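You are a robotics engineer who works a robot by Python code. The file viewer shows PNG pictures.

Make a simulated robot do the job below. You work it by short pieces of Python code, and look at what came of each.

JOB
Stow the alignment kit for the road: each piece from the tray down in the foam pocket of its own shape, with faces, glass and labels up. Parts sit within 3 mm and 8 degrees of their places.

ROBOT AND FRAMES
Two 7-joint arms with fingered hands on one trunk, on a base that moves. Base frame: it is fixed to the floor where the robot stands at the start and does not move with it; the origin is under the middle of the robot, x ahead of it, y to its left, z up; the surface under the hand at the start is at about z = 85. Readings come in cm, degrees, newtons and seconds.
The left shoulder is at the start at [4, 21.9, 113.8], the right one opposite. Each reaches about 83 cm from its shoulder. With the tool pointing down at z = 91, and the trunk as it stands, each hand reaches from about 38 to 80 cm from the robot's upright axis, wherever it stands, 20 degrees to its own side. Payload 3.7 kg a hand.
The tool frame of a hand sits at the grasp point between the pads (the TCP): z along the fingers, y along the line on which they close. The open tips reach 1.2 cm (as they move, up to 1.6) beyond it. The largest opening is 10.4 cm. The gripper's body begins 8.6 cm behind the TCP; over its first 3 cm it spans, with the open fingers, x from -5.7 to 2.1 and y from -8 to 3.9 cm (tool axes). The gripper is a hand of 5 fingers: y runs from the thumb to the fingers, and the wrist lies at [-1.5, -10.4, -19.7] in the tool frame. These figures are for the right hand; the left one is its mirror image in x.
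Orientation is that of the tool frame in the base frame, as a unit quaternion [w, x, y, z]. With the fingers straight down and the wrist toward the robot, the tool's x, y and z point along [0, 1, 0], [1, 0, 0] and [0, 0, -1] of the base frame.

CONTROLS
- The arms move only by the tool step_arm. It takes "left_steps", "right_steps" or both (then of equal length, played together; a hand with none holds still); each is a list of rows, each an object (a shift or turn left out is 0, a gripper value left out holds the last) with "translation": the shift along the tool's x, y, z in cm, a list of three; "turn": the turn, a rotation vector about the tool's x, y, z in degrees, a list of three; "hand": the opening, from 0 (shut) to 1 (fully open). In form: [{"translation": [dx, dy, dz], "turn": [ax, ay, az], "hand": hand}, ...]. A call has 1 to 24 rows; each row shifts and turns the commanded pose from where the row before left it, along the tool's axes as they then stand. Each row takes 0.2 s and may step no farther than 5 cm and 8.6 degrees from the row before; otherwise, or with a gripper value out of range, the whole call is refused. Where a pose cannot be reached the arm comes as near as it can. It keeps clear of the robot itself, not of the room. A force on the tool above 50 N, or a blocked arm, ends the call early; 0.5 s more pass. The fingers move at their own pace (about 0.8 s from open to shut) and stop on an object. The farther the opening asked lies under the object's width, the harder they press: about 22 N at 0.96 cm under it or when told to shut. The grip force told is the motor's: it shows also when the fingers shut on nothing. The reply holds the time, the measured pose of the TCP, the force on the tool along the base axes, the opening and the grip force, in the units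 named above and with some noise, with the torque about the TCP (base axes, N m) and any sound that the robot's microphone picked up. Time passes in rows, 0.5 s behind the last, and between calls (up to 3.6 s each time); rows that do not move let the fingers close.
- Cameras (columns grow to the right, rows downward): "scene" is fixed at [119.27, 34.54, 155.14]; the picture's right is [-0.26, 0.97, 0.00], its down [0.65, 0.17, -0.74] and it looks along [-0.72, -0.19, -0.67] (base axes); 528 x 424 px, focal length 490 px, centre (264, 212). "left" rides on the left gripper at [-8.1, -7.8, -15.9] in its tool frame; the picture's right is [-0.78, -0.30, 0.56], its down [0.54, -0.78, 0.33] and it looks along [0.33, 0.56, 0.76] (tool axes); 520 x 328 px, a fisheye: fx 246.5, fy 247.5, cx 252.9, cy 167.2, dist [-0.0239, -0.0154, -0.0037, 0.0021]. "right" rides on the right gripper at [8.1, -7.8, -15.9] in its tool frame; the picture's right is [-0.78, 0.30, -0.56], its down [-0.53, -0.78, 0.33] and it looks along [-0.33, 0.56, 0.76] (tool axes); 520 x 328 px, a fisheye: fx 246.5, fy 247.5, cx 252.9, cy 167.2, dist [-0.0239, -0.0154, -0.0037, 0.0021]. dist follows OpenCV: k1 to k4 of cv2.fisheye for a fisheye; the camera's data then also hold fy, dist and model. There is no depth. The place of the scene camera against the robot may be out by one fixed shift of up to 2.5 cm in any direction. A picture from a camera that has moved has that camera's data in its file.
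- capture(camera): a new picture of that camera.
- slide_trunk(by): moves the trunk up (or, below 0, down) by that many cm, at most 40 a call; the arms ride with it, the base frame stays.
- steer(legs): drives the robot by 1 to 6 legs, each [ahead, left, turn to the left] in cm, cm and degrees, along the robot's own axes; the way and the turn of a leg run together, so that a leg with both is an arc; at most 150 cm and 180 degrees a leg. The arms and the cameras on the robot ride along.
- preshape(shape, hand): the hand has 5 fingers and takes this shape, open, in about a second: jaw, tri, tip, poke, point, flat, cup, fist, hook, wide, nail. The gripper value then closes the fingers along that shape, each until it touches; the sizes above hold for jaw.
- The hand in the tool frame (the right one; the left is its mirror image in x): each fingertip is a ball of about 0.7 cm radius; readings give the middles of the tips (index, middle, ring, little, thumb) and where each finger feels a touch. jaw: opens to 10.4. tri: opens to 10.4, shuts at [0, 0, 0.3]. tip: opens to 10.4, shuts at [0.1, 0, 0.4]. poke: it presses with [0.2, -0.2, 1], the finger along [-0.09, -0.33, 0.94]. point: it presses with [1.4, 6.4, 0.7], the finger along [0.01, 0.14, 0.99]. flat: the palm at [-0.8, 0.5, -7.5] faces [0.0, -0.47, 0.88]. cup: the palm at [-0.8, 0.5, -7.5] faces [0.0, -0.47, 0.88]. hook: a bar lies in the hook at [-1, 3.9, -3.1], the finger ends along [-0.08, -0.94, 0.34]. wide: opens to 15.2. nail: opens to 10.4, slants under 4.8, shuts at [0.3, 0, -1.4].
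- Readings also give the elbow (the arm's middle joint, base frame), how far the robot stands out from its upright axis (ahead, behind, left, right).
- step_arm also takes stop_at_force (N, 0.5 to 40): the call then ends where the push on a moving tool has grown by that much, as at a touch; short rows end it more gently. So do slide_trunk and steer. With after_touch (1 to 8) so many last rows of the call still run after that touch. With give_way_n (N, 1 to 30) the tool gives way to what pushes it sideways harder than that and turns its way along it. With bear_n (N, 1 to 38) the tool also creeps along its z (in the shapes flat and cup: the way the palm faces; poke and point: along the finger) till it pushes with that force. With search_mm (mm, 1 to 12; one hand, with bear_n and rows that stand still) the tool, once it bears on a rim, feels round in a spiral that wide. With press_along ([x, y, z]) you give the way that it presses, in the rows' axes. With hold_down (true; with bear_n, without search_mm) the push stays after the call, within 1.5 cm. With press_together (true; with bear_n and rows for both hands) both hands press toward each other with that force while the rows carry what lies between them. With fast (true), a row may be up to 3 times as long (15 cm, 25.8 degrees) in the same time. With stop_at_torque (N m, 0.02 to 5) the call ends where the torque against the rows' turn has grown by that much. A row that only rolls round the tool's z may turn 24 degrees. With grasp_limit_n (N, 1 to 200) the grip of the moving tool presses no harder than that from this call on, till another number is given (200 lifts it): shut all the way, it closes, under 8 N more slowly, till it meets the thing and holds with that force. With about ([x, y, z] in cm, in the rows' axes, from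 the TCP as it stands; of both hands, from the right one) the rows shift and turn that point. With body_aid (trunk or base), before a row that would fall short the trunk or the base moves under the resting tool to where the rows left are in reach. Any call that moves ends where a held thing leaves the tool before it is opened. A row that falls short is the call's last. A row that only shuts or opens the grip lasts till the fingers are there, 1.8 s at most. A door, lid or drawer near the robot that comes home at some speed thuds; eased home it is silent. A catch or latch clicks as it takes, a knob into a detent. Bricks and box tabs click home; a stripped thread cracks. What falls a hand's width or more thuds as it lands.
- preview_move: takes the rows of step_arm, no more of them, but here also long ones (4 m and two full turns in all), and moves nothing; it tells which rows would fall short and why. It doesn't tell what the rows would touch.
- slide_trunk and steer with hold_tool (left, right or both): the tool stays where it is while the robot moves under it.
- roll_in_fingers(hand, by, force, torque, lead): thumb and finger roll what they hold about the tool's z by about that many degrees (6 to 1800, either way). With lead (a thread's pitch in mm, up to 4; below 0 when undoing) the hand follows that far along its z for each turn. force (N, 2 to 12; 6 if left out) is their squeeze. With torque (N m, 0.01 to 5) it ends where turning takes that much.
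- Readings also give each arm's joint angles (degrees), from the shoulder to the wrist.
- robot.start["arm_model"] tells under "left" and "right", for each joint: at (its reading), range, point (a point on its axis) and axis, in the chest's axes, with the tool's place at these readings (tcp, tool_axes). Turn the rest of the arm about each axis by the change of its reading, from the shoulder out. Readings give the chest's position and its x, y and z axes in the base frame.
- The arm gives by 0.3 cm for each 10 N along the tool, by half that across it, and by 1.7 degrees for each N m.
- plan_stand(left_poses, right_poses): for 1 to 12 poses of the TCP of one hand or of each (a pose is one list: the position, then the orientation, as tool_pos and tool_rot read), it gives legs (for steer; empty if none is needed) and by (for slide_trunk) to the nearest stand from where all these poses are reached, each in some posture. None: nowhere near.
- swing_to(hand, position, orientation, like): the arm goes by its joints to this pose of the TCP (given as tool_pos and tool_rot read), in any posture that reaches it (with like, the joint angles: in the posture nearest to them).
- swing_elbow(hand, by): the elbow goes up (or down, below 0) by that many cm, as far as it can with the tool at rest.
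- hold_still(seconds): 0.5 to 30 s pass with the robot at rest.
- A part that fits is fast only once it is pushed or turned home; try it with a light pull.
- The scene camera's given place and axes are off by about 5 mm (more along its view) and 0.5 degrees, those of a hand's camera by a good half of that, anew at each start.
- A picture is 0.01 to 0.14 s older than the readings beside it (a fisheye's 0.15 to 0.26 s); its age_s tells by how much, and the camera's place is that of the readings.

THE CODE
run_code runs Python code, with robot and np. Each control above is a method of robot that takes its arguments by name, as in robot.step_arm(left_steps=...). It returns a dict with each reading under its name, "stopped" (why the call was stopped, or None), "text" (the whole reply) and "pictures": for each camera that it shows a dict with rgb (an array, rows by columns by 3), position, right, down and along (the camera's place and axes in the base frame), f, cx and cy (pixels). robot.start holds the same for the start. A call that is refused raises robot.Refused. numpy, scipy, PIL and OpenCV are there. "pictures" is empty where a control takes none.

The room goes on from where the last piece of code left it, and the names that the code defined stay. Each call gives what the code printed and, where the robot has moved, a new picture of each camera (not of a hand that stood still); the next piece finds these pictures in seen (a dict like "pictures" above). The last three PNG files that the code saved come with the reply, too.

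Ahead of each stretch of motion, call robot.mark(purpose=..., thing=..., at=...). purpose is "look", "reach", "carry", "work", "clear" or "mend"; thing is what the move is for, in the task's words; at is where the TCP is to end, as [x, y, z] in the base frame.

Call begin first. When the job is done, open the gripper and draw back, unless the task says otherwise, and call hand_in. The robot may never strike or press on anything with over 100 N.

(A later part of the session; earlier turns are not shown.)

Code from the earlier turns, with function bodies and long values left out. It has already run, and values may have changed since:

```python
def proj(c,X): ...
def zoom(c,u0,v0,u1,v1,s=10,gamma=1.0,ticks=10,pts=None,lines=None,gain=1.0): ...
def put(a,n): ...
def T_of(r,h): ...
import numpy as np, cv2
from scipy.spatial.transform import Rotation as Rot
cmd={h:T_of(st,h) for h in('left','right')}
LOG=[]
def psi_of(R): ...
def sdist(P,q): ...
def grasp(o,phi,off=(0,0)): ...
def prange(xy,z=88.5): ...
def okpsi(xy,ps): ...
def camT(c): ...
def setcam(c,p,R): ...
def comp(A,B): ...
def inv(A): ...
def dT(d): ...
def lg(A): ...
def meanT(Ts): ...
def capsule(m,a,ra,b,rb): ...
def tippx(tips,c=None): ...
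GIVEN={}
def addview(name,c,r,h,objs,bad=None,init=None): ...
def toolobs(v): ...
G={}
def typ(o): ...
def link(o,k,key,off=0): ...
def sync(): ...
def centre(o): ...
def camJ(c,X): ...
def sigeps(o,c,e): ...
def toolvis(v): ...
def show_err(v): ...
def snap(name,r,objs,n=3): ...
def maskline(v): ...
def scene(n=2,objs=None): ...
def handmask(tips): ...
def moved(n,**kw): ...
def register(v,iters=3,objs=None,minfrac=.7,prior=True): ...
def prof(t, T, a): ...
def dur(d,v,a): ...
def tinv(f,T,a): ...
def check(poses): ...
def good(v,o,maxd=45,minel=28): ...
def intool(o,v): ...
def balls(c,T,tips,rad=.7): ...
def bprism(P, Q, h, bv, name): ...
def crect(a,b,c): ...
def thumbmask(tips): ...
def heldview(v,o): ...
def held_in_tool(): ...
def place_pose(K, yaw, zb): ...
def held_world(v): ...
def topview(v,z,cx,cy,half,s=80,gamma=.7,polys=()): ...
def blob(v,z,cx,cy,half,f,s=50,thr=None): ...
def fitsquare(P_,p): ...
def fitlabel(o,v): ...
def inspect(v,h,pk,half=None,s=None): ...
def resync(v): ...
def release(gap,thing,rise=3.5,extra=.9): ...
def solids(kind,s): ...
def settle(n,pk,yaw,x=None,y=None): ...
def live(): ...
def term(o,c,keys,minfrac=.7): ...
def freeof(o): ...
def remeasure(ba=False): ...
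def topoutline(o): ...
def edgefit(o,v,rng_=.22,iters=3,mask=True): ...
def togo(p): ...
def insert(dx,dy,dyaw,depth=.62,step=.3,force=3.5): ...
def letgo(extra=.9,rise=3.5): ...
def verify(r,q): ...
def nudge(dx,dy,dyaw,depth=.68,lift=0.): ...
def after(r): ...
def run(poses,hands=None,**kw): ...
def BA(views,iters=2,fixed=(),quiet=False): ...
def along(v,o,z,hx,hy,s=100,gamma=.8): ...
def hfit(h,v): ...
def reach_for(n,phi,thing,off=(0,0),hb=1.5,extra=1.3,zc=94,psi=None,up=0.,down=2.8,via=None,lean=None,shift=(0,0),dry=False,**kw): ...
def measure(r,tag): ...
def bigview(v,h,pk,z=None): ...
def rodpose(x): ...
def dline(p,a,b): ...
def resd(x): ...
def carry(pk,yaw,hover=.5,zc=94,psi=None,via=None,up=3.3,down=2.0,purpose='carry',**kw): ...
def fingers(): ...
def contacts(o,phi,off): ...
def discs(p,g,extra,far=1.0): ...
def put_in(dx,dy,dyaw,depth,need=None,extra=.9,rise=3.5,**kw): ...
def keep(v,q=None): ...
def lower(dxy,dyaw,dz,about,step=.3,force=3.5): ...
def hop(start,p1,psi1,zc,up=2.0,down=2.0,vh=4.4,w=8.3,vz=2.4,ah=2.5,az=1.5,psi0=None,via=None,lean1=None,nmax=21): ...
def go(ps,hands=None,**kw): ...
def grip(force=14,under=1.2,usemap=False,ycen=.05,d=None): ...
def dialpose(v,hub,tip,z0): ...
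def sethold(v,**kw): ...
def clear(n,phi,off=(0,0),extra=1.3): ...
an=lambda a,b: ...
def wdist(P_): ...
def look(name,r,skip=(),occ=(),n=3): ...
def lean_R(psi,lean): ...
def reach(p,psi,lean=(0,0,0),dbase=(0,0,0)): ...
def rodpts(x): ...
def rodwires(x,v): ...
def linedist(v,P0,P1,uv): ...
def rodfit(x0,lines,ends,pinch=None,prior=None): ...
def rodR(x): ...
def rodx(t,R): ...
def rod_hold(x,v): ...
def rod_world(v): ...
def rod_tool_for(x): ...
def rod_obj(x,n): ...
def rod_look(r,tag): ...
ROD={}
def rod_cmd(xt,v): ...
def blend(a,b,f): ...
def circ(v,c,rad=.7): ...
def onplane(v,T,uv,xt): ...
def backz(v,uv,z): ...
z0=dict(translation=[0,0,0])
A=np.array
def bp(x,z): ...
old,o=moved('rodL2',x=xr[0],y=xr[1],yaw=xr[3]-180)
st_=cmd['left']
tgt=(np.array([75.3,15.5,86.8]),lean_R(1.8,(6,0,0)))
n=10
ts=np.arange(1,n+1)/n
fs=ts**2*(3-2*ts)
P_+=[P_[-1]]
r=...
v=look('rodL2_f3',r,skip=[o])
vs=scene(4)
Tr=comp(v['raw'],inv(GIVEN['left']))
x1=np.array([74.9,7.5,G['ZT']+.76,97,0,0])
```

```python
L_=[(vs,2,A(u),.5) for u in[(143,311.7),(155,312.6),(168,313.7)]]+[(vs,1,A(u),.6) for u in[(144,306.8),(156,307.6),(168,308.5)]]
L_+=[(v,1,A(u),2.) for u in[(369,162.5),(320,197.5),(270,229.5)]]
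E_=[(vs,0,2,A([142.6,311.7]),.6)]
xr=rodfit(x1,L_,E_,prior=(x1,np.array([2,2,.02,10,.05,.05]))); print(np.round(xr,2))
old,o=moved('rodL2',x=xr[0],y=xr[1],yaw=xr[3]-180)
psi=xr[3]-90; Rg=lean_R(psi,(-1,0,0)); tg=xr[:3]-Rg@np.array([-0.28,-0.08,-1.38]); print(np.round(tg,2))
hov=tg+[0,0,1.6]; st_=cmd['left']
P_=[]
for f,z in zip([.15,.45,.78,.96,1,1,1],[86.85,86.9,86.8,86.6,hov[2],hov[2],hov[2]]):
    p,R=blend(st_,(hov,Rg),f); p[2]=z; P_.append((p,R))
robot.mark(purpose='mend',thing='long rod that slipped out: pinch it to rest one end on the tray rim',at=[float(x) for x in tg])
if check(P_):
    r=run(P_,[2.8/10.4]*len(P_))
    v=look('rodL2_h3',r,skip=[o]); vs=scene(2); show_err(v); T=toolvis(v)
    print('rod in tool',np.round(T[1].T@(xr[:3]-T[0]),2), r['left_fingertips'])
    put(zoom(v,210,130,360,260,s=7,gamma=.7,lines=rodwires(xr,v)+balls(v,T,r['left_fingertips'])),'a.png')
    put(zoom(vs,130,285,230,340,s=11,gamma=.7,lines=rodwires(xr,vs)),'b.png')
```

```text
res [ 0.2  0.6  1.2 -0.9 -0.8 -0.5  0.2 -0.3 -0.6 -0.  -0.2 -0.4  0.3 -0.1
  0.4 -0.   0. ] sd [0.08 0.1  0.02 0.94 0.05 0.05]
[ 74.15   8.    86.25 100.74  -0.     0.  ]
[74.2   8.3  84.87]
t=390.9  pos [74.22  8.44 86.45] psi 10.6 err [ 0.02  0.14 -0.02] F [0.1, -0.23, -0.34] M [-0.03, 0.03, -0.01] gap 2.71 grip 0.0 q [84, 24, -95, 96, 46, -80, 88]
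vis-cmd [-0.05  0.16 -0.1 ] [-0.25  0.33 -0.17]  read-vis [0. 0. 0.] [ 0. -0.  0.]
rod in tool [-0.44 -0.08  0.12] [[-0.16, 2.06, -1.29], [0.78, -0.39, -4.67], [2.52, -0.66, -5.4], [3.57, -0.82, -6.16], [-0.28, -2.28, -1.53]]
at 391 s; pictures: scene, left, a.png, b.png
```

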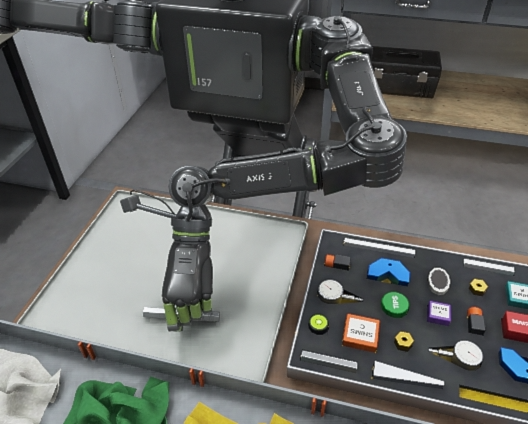

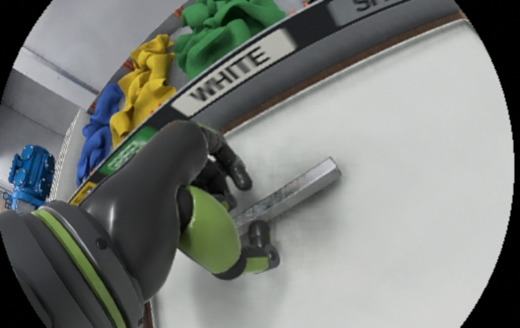

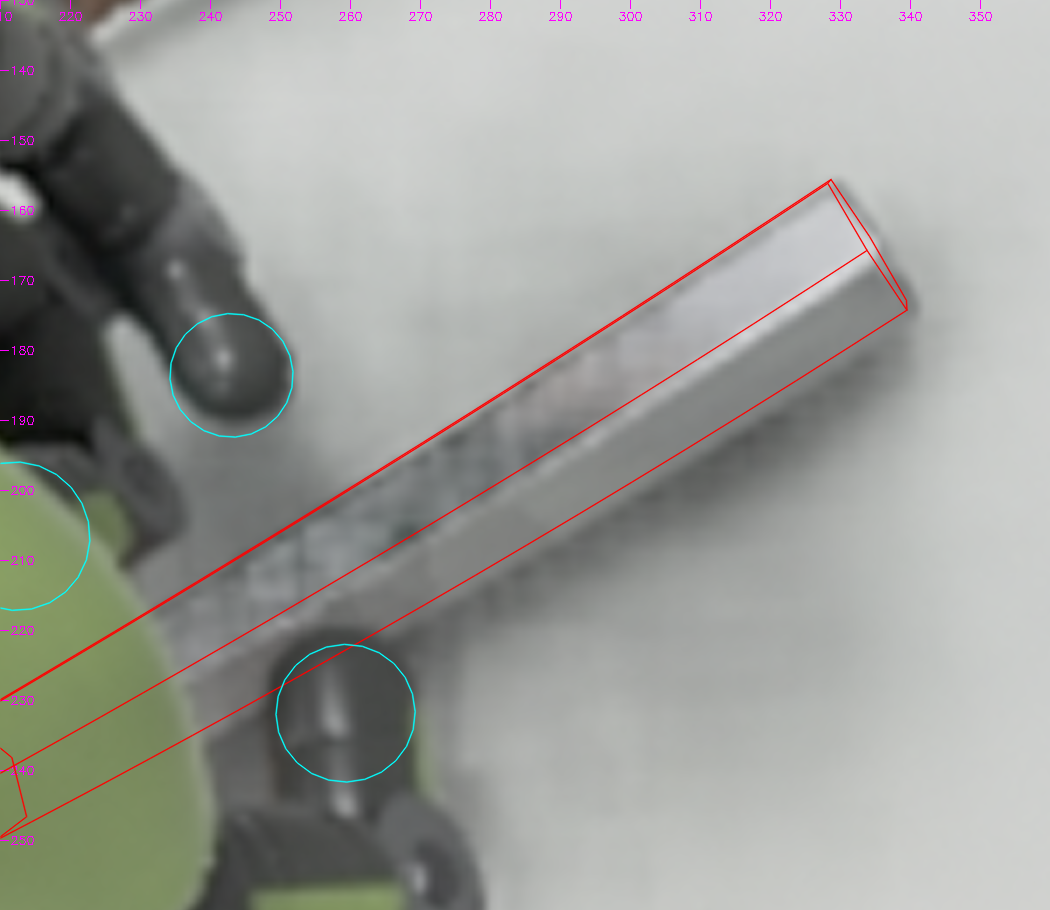

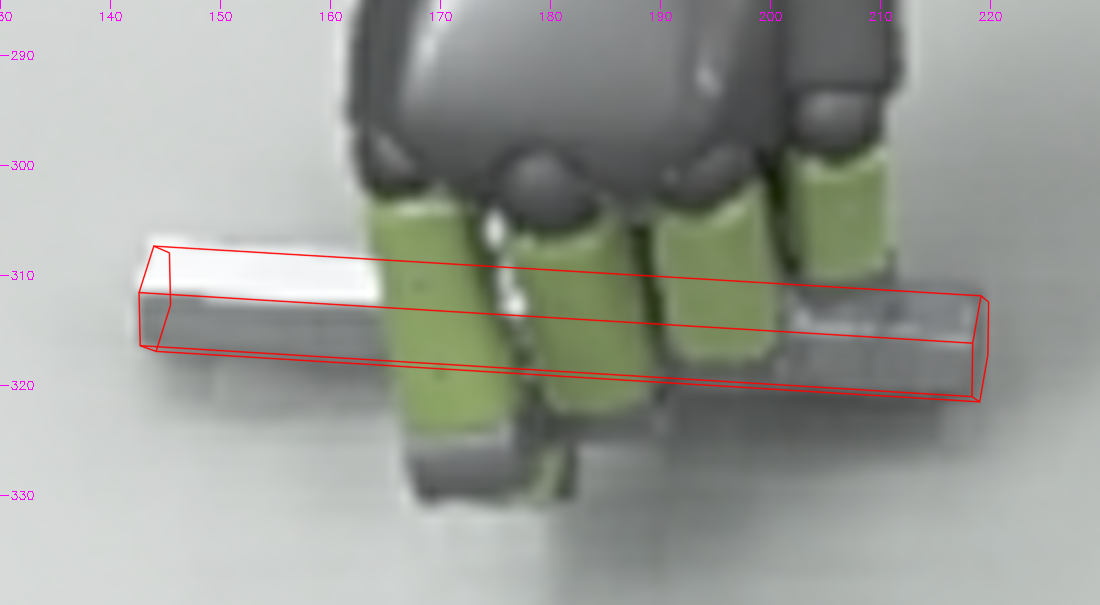

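```python
p0,R0_=cmd['left']
r=run([(p0+R0_@np.array(q),R0_) for q in([-.15,-.06,.35],[-.24,-.1,.75],[-.24,-.1,1.1])],stop_at_force=3)
rows=[z0]*4+[dict(hand=0.)]
r=robot.step_arm(left_steps=rows,bear_n=3,grasp_limit_n=5); LOG.append(r)
print(r['t'],r['stopped'],r['left_tool_pos'],r['left_finger_gap'],r['left_gripper_force'],r['left_fingertips'][0],r['left_fingertips'][4],r.get('left_mean force'),r.get('left_touch'))
p0,R0_=cmd['left']; p0=p0+R0_[:,2]*(p0[2]-r['left_tool_pos'][2]); cmd['left']=(p0,R0_)
if 1.1<r['left_finger_gap']<1.9 and not r['stopped']:
    st_=cmd['left']; tgt=(np.array([75.4,17.45,p0[2]]),lean_R(0.7,(-1,0,0)))
    ts=np.arange(1,10)/9; P_=[blend(st_,tgt,f) for f in ts**2*(3-2*ts)]; P_+=[P_[-1]]*2
    robot.mark(purpose='mend',thing='long rod: slide it to the tray rim and rest one end there for a deeper grip',at=[75.4,19.2,85.3])
    r=run(P_,bear_n=1.5)
    v=look('rodL2_s',r,skip=[o],n=2); T=toolvis(v); vs=scene(2)
    ROD['t']=np.array([-.28,-.1,-1.38]); ROD['R']=np.diag([1.,-1,-1]); x=rod_world(v); print(np.round(x,2))
    u=proj(vs,x[None,:3])[0].round()
    put(zoom(v,210,130,350,240,s=8,gamma=.8,lines=rodwires(x,v)),'a.png'); put(zoom(vs,u[0]-55,u[1]-30,u[0]+55,u[1]+30,s=10,gamma=.7,lines=rodwires(x,vs)),'b.png')
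```

```text
t=391.9  pos [74.14  8.12 85.25] psi 10.4 err [-0.02  0.08 -0.12] F [0.5, 0.0, 0.4] M [0.01, 0.01, 0.01] gap 2.71 grip 0.0 q [83, 24, -96, 95, 45, -79, 89]
394.2 None [73.96, 8.22, 84.82] 1.46 4.1 [-0.31, 1.27, -1.38] [-0.32, -1.63, -1.53] [-0.27, -0.01, 1.28] [[-0.33, 1.04, -1.19], None, None, None, [-0.25, -1.12, -1.36]]
t=396.7  pos [75.37 17.73 84.61] psi 0.7 err [-0.03  0.28 -0.21] F [-0.48, -0.69, 1.03] M [-0.02, 0.0, 0.05] gap 1.47 grip 4.8 q [82, 40, -95, 98, 46, -64, 71]
    tips [[-0.31, 1.27, -1.38], [0.72, -0.32, -5.75], [-0.26, -1.62, -1.49]] touch [[-0.45, 1.1, -1.27], None, None, None, [-0.18, -1.11, -1.38]]
[ 7.527e+01  1.747e+01  8.605e+01  9.075e+01  6.000e-02 -1.080e+00]
at 397 s; pictures: scene, left, a.png, b.png
```

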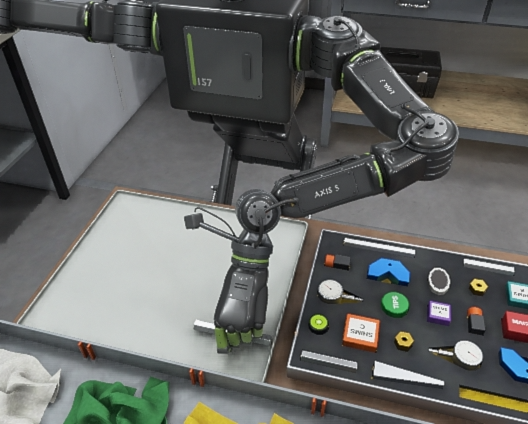

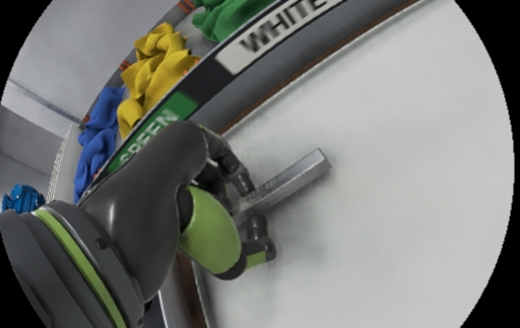

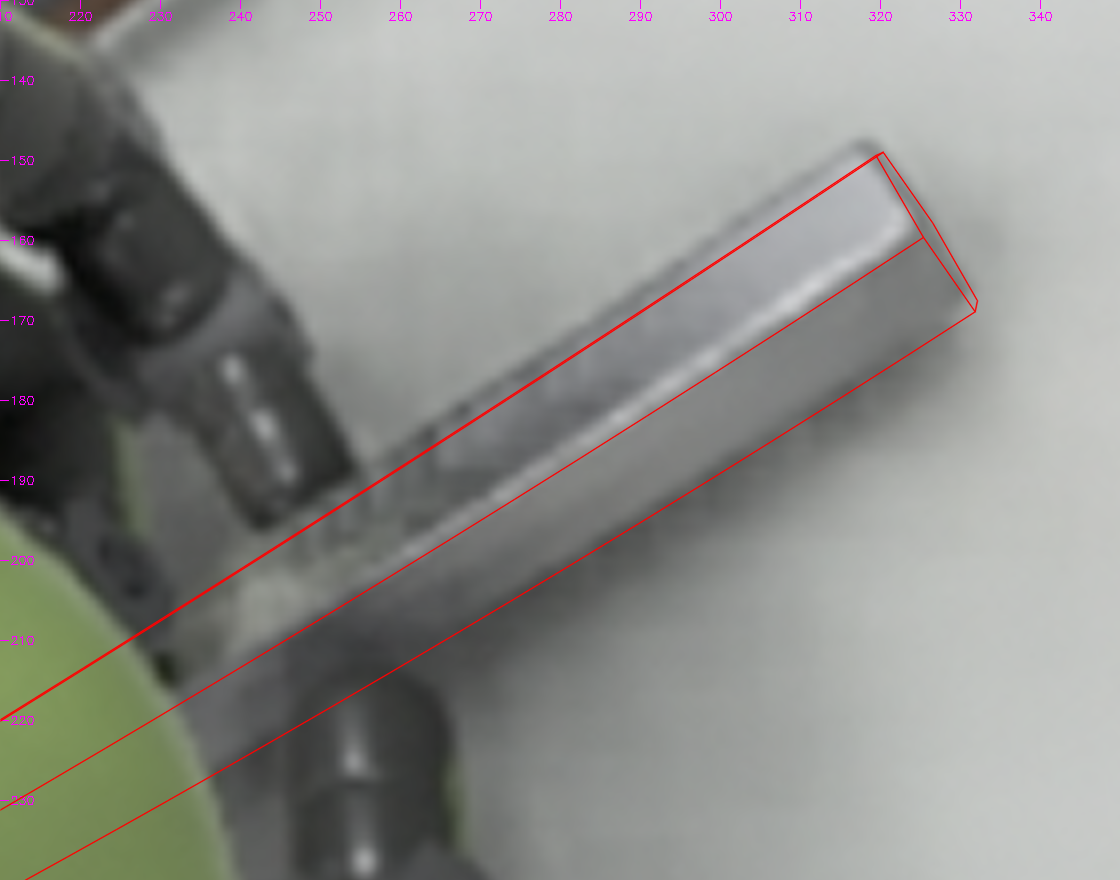

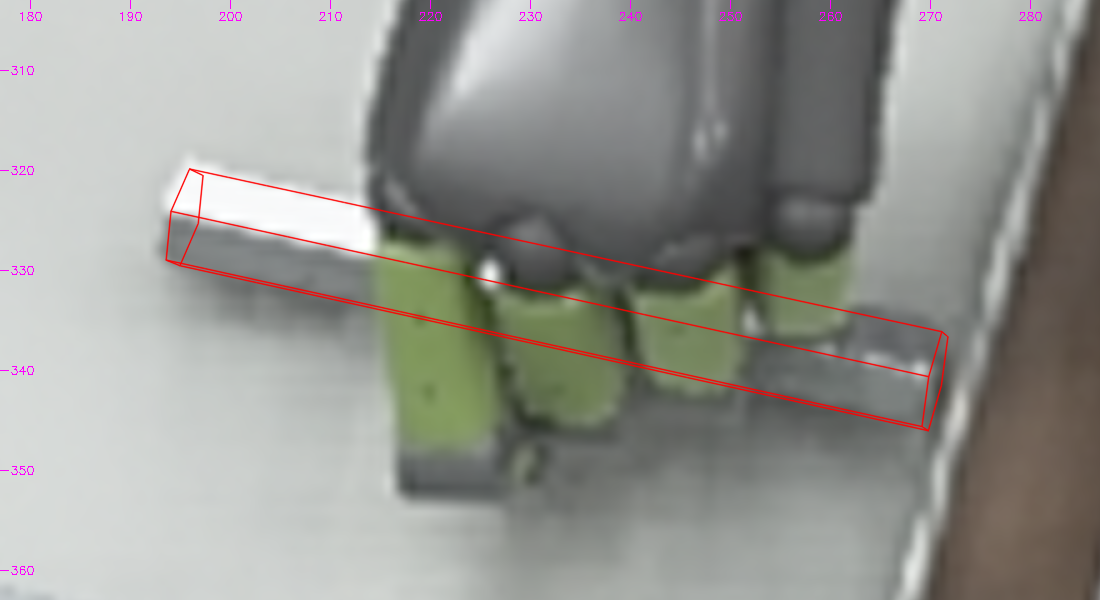

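```python
p0,R0_=cmd['left']; tc_=np.array([-.28,-.1,-1.38]); c0=p0+R0_@tc_
def rp(dy,dz,pt,t=tc_):
    R=Rot.from_euler('x',pt,degrees=True).as_matrix()@R0_; return (c0+[0,dy,dz]-R@t,R)
P_=[rp(*q) for q in[(0,.35,2),(.03,.78,4.5),(.5,1.0,5.5),(1.15,1.0,5.5),(1.5,.8,4.8),(1.55,.58,3.8),(1.55,.55,3.65),(1.55,.55,3.65)]]
H=[0]*7+[2.7/10.4]
P_+=[rp(1.55,.55,3.65),rp(1.55,.43,3.65,tc_+[0,0,-.1]),rp(1.55,.43,3.65,tc_+[0,0,-.1])]; H+=[2.7/10.4]*3
if check(P_):
    r=run(P_,H)
    v=look('rodL2_r',r,skip=[o],n=3); T=toolvis(v); vs=scene(3); show_err(v)
    x=np.array([75.3,18.95,G['ZT']+.76+.41,90.7,3.62,0]); print('rod in tool',np.round(T[1].T@(x[:3]-T[0]),2),r['left_fingertips'])
    u=proj(vs,x[None,:3])[0].round()
    put(zoom(v,210,130,350,250,s=8,gamma=.8,lines=rodwires(x,v)),'a.png'); put(zoom(vs,u[0]-55,u[1]-30,u[0]+55,u[1]+30,s=10,gamma=.7,lines=rodwires(x,vs)),'b.png')
```

```text
t=400.0  pos [75.5  19.32 85.35] psi 0.5 err [0.1  0.23 0.18] F [-0.3, 0.7, 3.9] M [0.06, -0.03, -0.01] gap 2.67 grip 0.1 q [83, 41, -96, 99, 46, -66, 69]
    tips [[-0.24, 2.05, -1.44], [0.93, -0.4, -4.71], [-0.26, -2.06, -1.48]] touch [None, [0.88, 0.35, -2.43], None, None, None]
vis-cmd [0.08 0.18 0.11] [ 0.03 -0.06 -0.2 ]  read-vis [ 0.  0. -0.] [-0. -0.  0.]
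rod in tool [-0.23 -0.16 -1.4 ] [[-0.24, 2.05, -1.44], [0.93, -0.4, -4.71], [2.59, -0.66, -5.52], [3.65, -0.8, -6.26], [-0.26, -2.06, -1.48]]
at 400 s; pictures: scene, left, a.png, b.png
```

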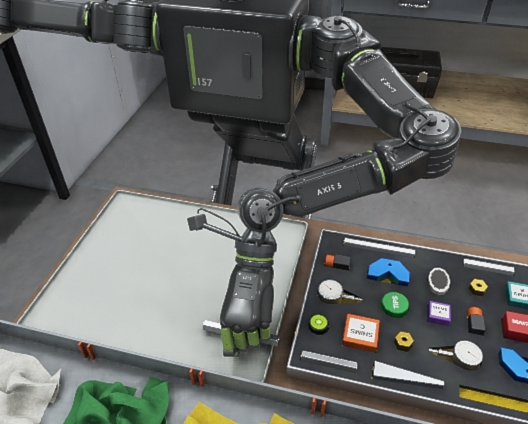

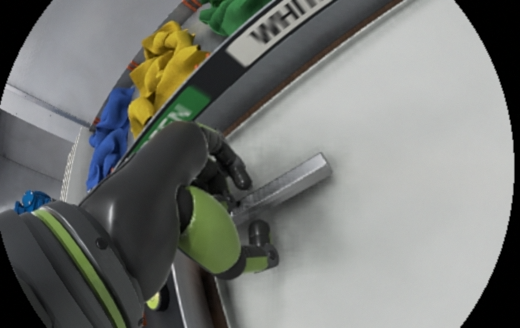

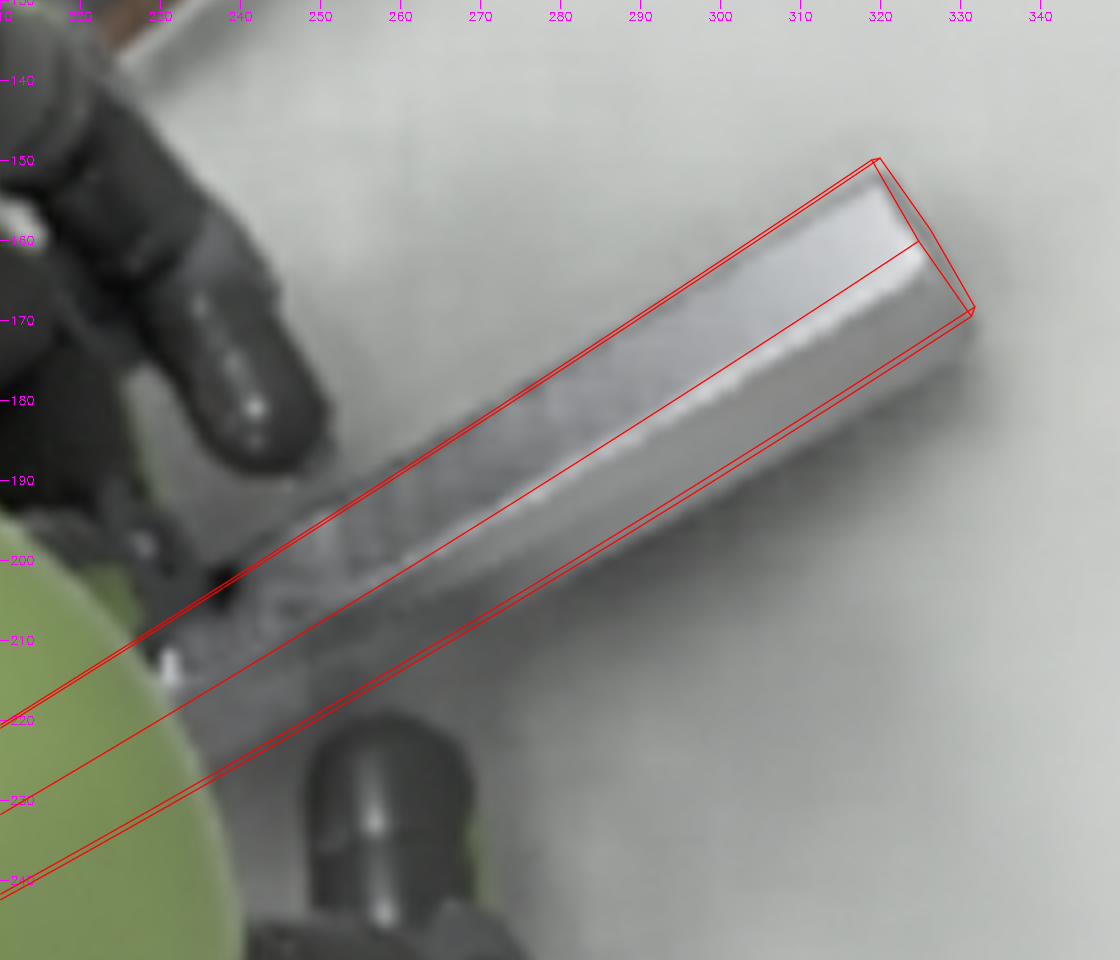

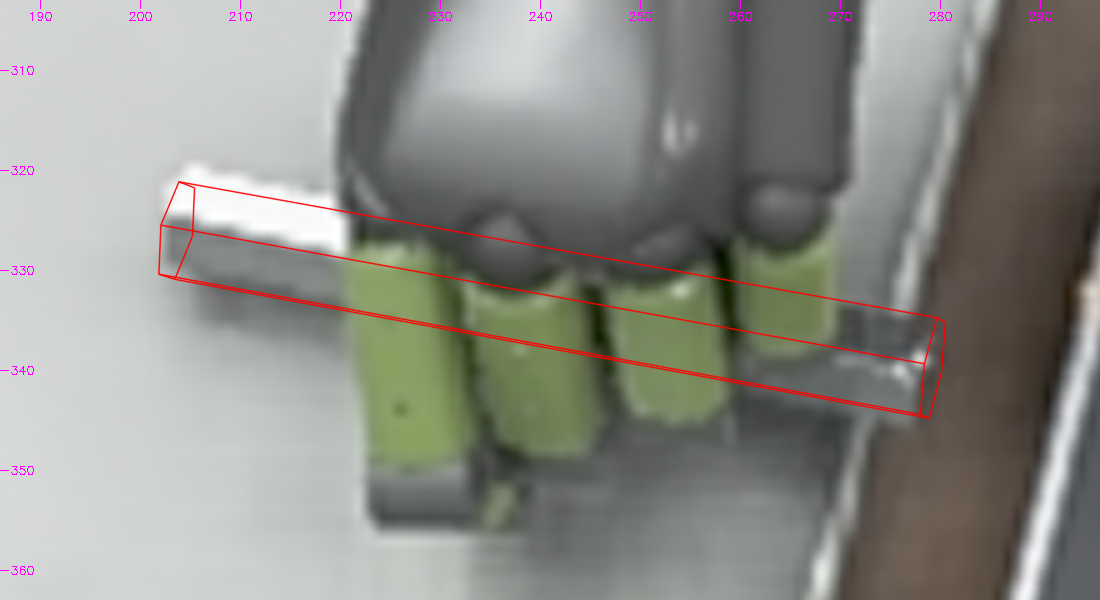

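```python
L_=[(v,2,A(u),.6) for u in[(319.5,152.7),(280,178),(245,201)]]+[(v,1,A(u),.5) for u in[(326,163.3),(290,185.7),(255,206.5)]]+[(v,0,A(u),1.) for u in[(332,171.5),(300,192),(270,209)]]
L_+=[(vs,2,A(u),.6) for u in[(202.5,324.3),(220,328.2),(276,340.2)]]+[(vs,1,A(u),.7) for u in[(205,319.8),(220,323.2),(277,335.3)]]
E_=[(v,0,2,A([319.8,152.5]),.7),(v,0,1,A([326.2,163.]),.7),(v,0,0,A([332,171.3]),1.),(vs,0,2,A([202.2,324.3]),.8),(vs,1,2,A([277.5,340.3]),1.)]
xl=rodfit(x,L_,E_,prior=(x,A([1,1,.5,10,5,3]))); print(np.round(xl,2)); rod_hold(xl,v); print(np.round(ROD['R'],3))
print('ends bottom over floor',np.round(rodpts(xl)[...,2].min(1)-G['ZT'],2),'end y',np.round(rodpts(xl)[...,1].mean(1),2))
put(zoom(v,190,130,350,260,s=7,gamma=.5,lines=rodwires(xl,v)),'a.png'); put(zoom(vs,u[0]-55,u[1]-30,u[0]+55,u[1]+30,s=10,gamma=.7,lines=rodwires(xl,vs)),'b.png')
```

```text
res [-0.   0.3 -1.1 -0.7 -0.2  0.5  0.7  0.1  0.7  0.1  0.3  0.3 -0.5 -0.2
 -0.3  0.5 -0.3 -0.4 -0.1  0.5  0.8  0.4 -0.1  0.8  0.2 -0.1  0.  -0.2
 -0.1 -0.2 -0.5] sd [0.04 0.03 0.05 0.28 0.48 2.12]
[75.25 18.95 86.56 89.36  2.47 -1.6 ]
rod in tool [-0.24 -0.21 -1.3 ]
[[ 1.     0.019  0.022]
 [ 0.02  -1.    -0.01 ]
 [ 0.021  0.01  -1.   ]]
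ends bottom over floor [0.01 0.57] end y [12.48 25.42]
at 400 s; pictures: a.png, b.png
```

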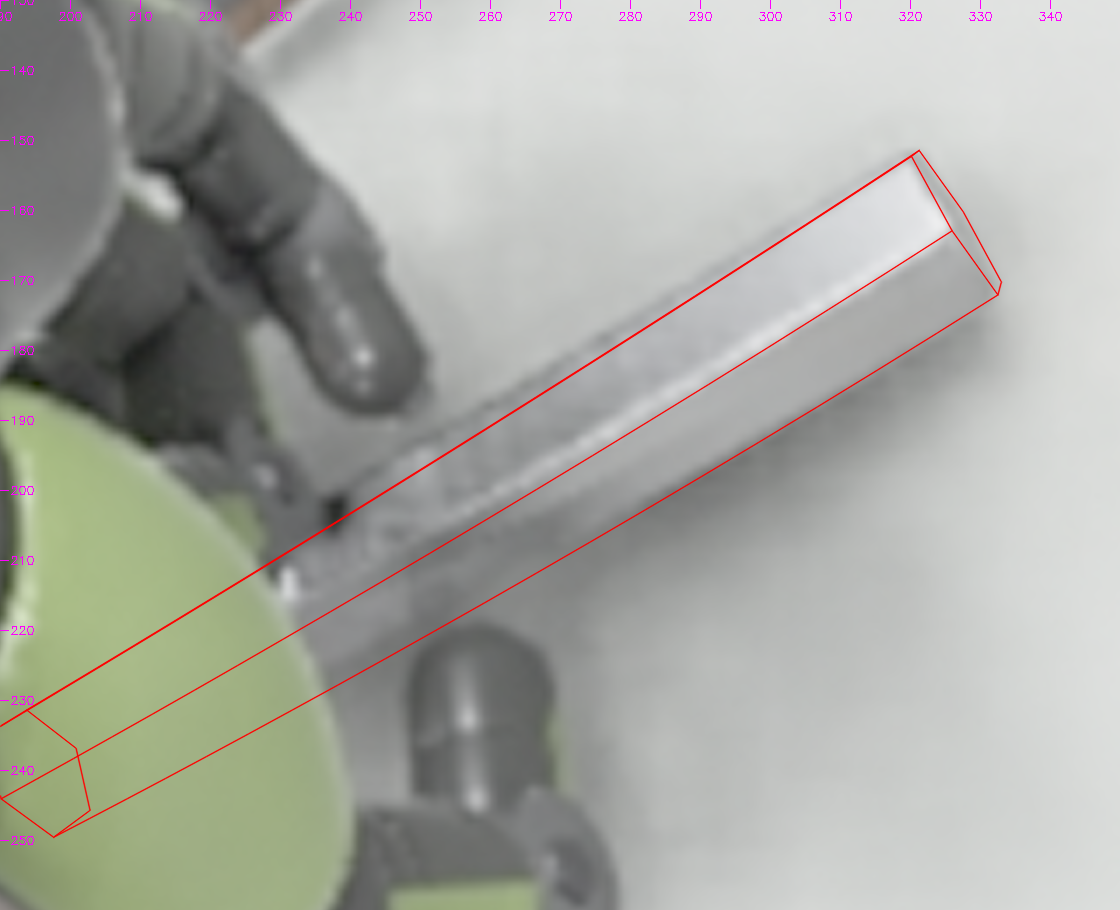

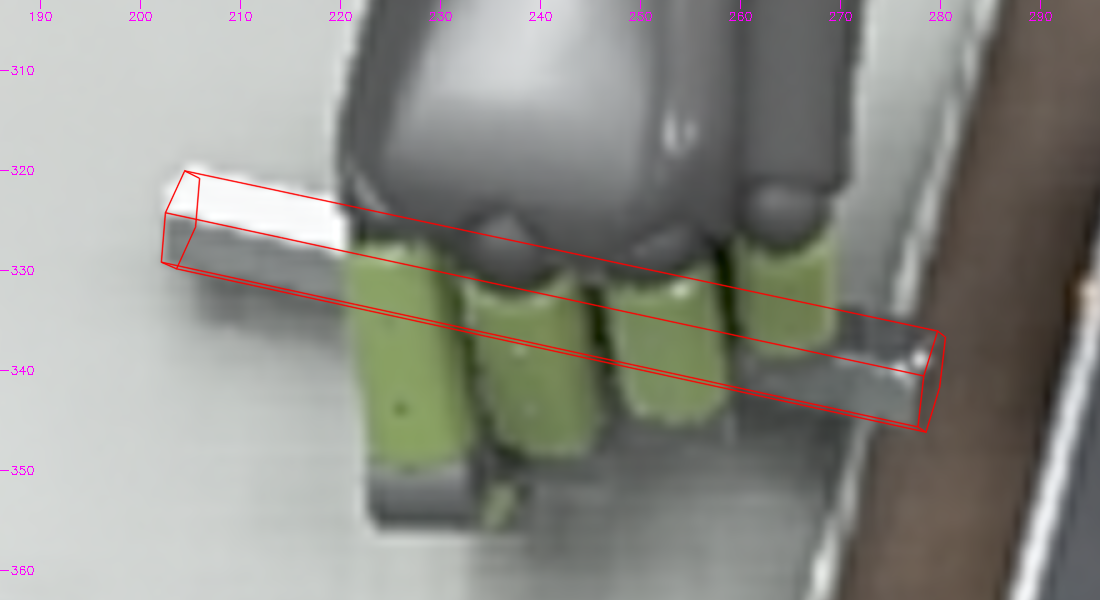

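```python
robot.mark(purpose='mend',thing='long rod: pinch it under its widest line',at=[75.4,19.3,84.8])
rows=[dict(hand=0.)]+[z0]*7
r=robot.step_arm(left_steps=rows,bear_n=6,grasp_limit_n=2); LOG.append(r)
print(r['t'],r['stopped'],r['left_tool_pos'],r['left_finger_gap'],r['left_gripper_force'],r['left_fingertips'],r.get('left_mean force'),r['left_wrist_force'],r.get('left_touch'))
p0,R0_=cmd['left']; p0=p0+R0_[:,2]*(p0[2]-r['left_tool_pos'][2]+.1); cmd['left']=(p0,R0_)
v=look('rodL2_r2',r,skip=[o],n=3); T=toolvis(v); vs=scene(3); show_err(v)
print('rod in tool',np.round(T[1].T@(xl[:3]-T[0]),2))
put(zoom(v,210,130,350,250,s=8,gamma=.7,lines=rodwires(xl,v)),'a.png'); put(zoom(vs,u[0]-55,u[1]-30,u[0]+55,u[1]+30,s=10,gamma=.7,lines=rodwires(xl,vs)),'b.png')
```

```text
403.5 None [75.59, 19.43, 84.81] 1.25 1.9 [[-0.38, 1.11, -1.37], [0.88, -0.35, -5.3], [2.5, -0.58, -5.85], [3.54, -0.85, -6.52], [-0.25, -1.7, -1.44]] [1.07, 0.0, 5.63] [-0.3, 1.2, 6.8] [[-0.49, 0.49, -1.4], [1.04, 0.33, -2.75], None, None, [-0.23, -1.07, -1.8]]
vis-cmd [0.17 0.22 0.1 ] [ 0.14 -0.3  -0.28]  read-vis [ 0. -0. -0.] [-0. -0. -0.]
rod in tool [-0.27 -0.29 -1.77]
at 403 s; pictures: scene, left, a.png, b.png
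```

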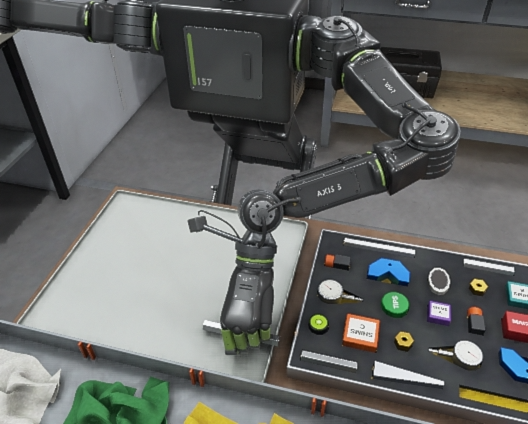

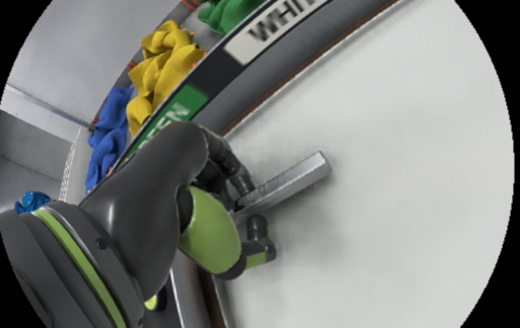

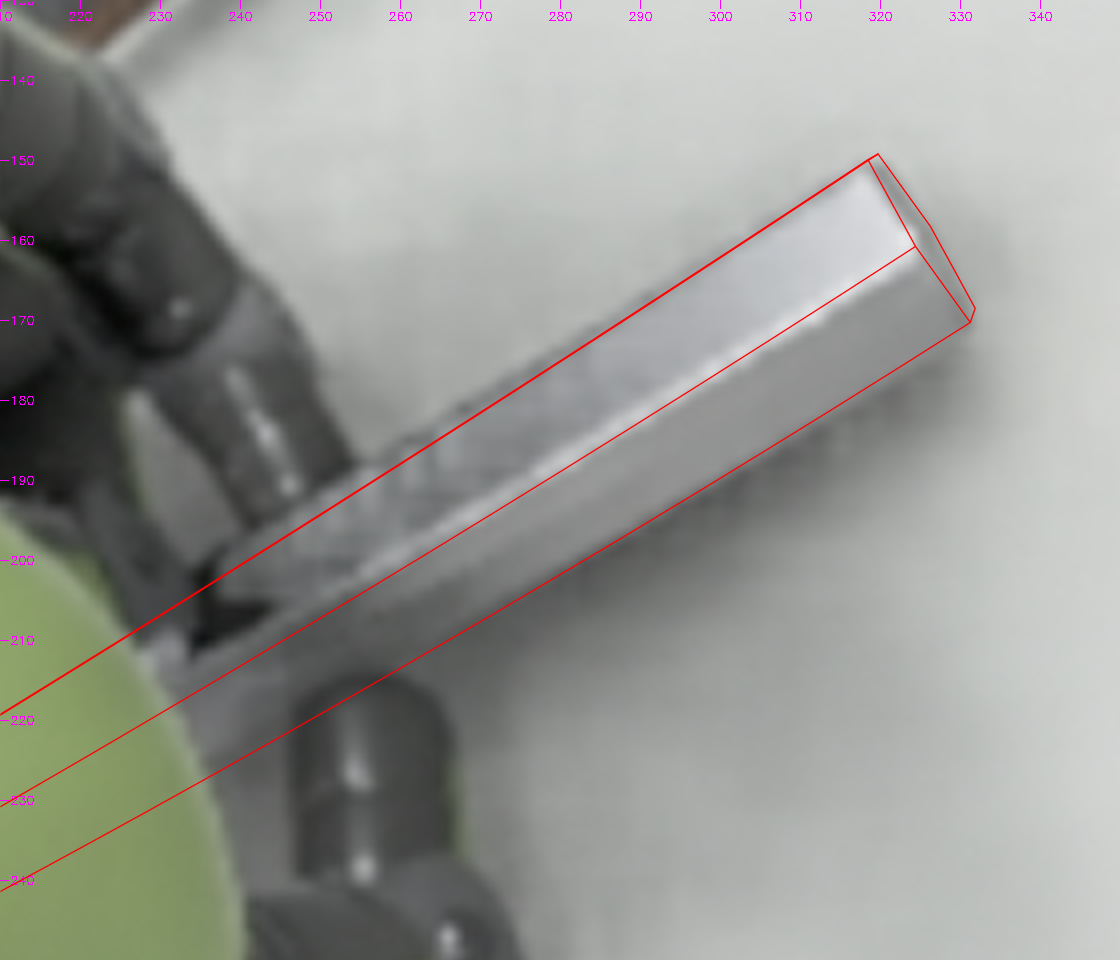

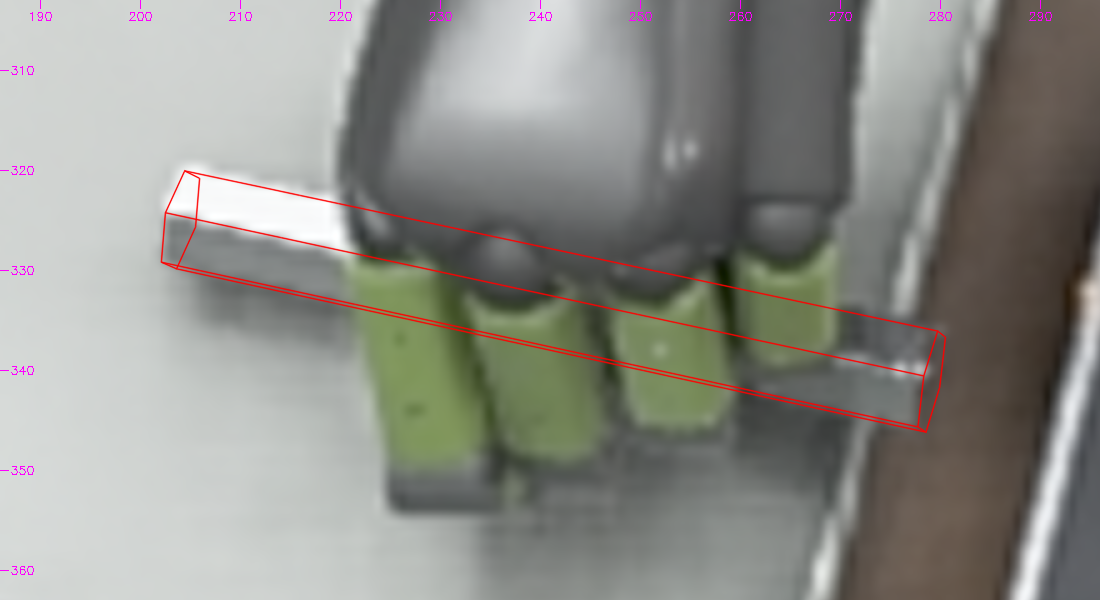

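```python
p0,R0_=cmd['left']
robot.mark(purpose='carry',thing='long rod to its pocket at the far edge of the case',at=[77.2,59.7,87.5])
r=run([(p0+[0,0,z],R0_) for z in(0,.25,.6,1.1,1.6,1.9,1.9,1.9)],grasp_limit_n=4)
v=look('rodL2_l4',r,skip=[o],n=3); T=toolvis(v); vs=scene(3); show_err(v)
ROD['t']=np.array([-.27,-.2,-1.8]); x=rod_world(v); print(np.round(x,2))
put(zoom(v,210,130,350,250,s=8,gamma=.7,lines=rodwires(x,v)),'a.png'); put(zoom(vs,u[0]-55,u[1]-35,u[0]+55,u[1]+25,s=10,gamma=.7,lines=rodwires(x,vs)),'b.png')
put(zoom(v,210,130,350,250,s=8,gamma=.7),'c.png')
```

```text
t=405.1  pos [75.47 19.33 86.51] psi 0.4 err [ 0.06  0.21 -0.1 ] F [-0.33, -0.28, -2.25] M [0.02, 0.02, -0.04] gap 0.97 grip 3.9 q [84, 41, -94, 99, 47, -68, 68]
    tips [[-0.29, 1.16, -1.25], [0.86, -0.28, -5.55], [-0.29, -1.54, -1.52]] touch [[-0.29, 0.7, -1.54], None, None, None, [-0.29, -0.96, -1.75]]
vis-cmd [ 0.08  0.2  -0.08] [-0.01 -0.12 -0.26]  read-vis [0. 0. 0.] [-0. -0.  0.]
[75.26 18.94 88.31 89.3   2.44 -1.66]
at 405 s; pictures: scene, left, a.png, b.png, c.png
```

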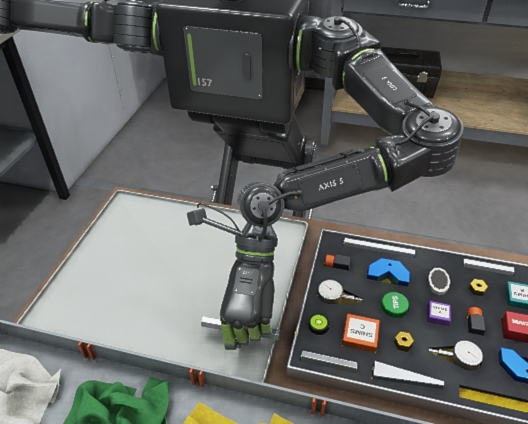

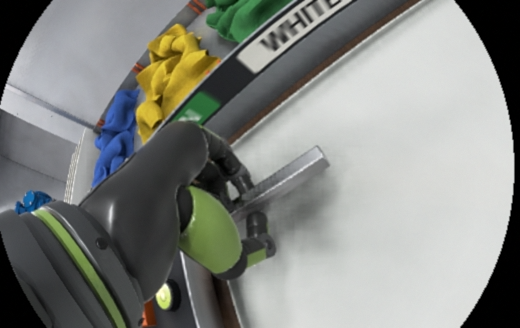

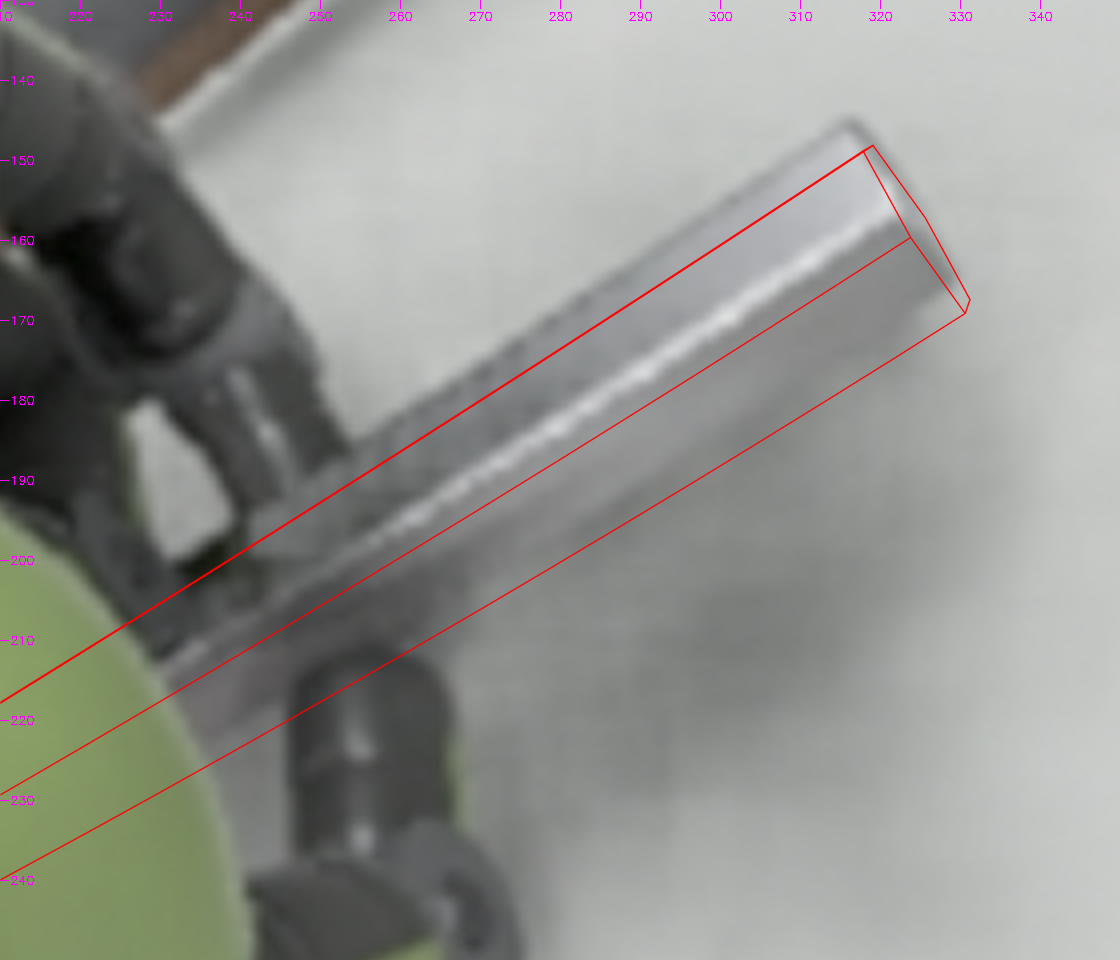

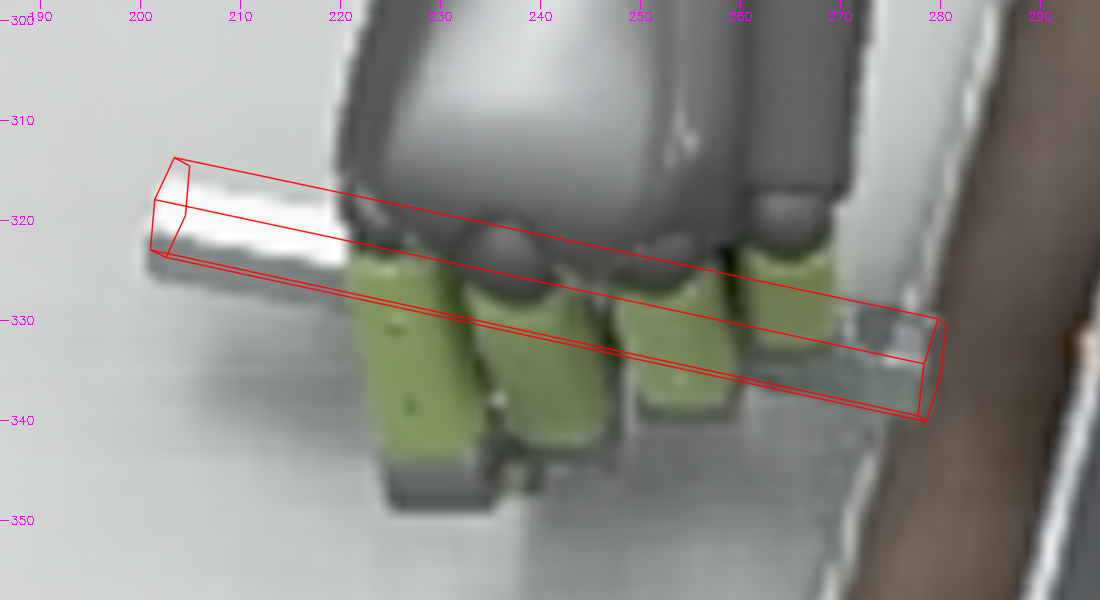

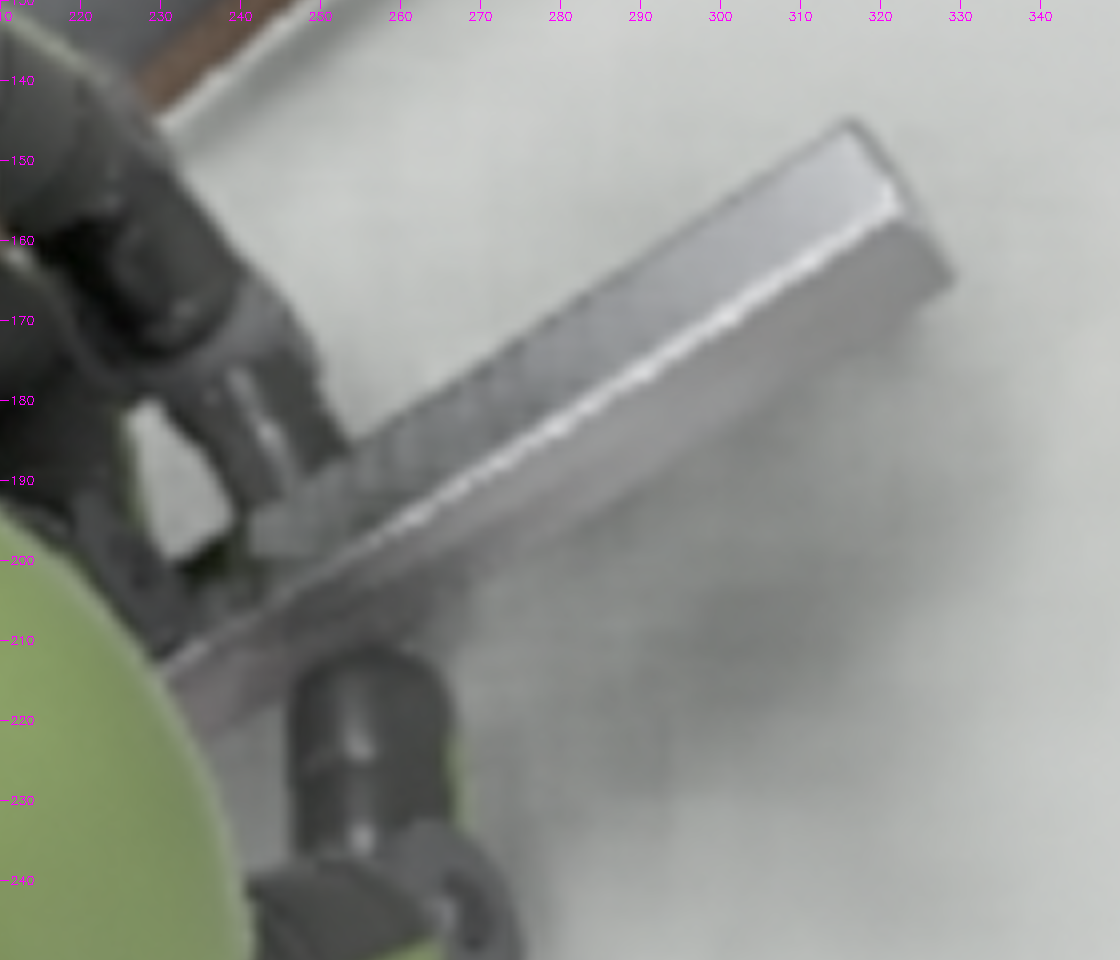

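```python
L_=[(v,2,A(u_),.6) for u_ in[(316,145.7),(285,166),(255,185.3)]]+[(v,1,A(u_),.5) for u_ in[(321.7,157),(290,177.3),(260,196),(232,213)]]+[(v,0,A(u_),1.) for u_ in[(329.3,165),(295,189),(240,221)]]
L_+=[(vs,2,A(u_),.6) for u_ in[(201.3,321.3),(220,324.5),(277,334.5)]]+[(vs,1,A(u_),.7) for u_ in[(203,316.3),(220,319.5),(276,329.3)]]+[(vs,3,A(u_),.9) for u_ in[(201,326),(220,329),(276,339.7)]]
E_=[(v,0,2,A([316.2,145.6]),.7),(v,0,1,A([322.2,156.7]),.7),(v,0,0,A([329.5,164.7]),1.),(vs,0,2,A([201.,321.3]),.8),(vs,1,2,A([278,334.6]),1.)]
xl=rodfit(x,L_,E_,pinch=(T,-0.13,.08),prior=(x,A([1,1,.2,10,5,10]))); print(np.round(xl,2)); rod_hold(xl,v); print(np.round(ROD['R'],3))
put(zoom(v,210,130,350,250,s=8,gamma=.7,lines=rodwires(xl,v)),'a.png'); put(zoom(vs,u[0]-55,u[1]-35,u[0]+55,u[1]+25,s=10,gamma=.7,lines=rodwires(xl,vs)),'b.png')
```

```text
res [ 0.6  0.9  1.3 -0.9 -0.5 -0.1  0.3  0.4 -1.5 -0.6  0.7  0.5  0.4 -0.3
 -0.   0.   0.1 -0.3  0.4  0.3  0.4  0.2 -0.9 -0.6  1.  -0.2 -0.6  0.2
 -0.1  2.2  0.2  0.  -0.2  0.1  0.3  0.1] sd [0.04 0.03 0.04 0.25 0.41 2.43]
[75.5  18.97 88.26 90.54  4.08 -0.62]
rod in tool [-0.25  0.04 -1.75]
[[ 1.    -0.002 -0.008]
 [-0.001 -1.     0.01 ]
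 [-0.008 -0.01  -1.   ]]
at 405 s; pictures: a.png, b.png
```

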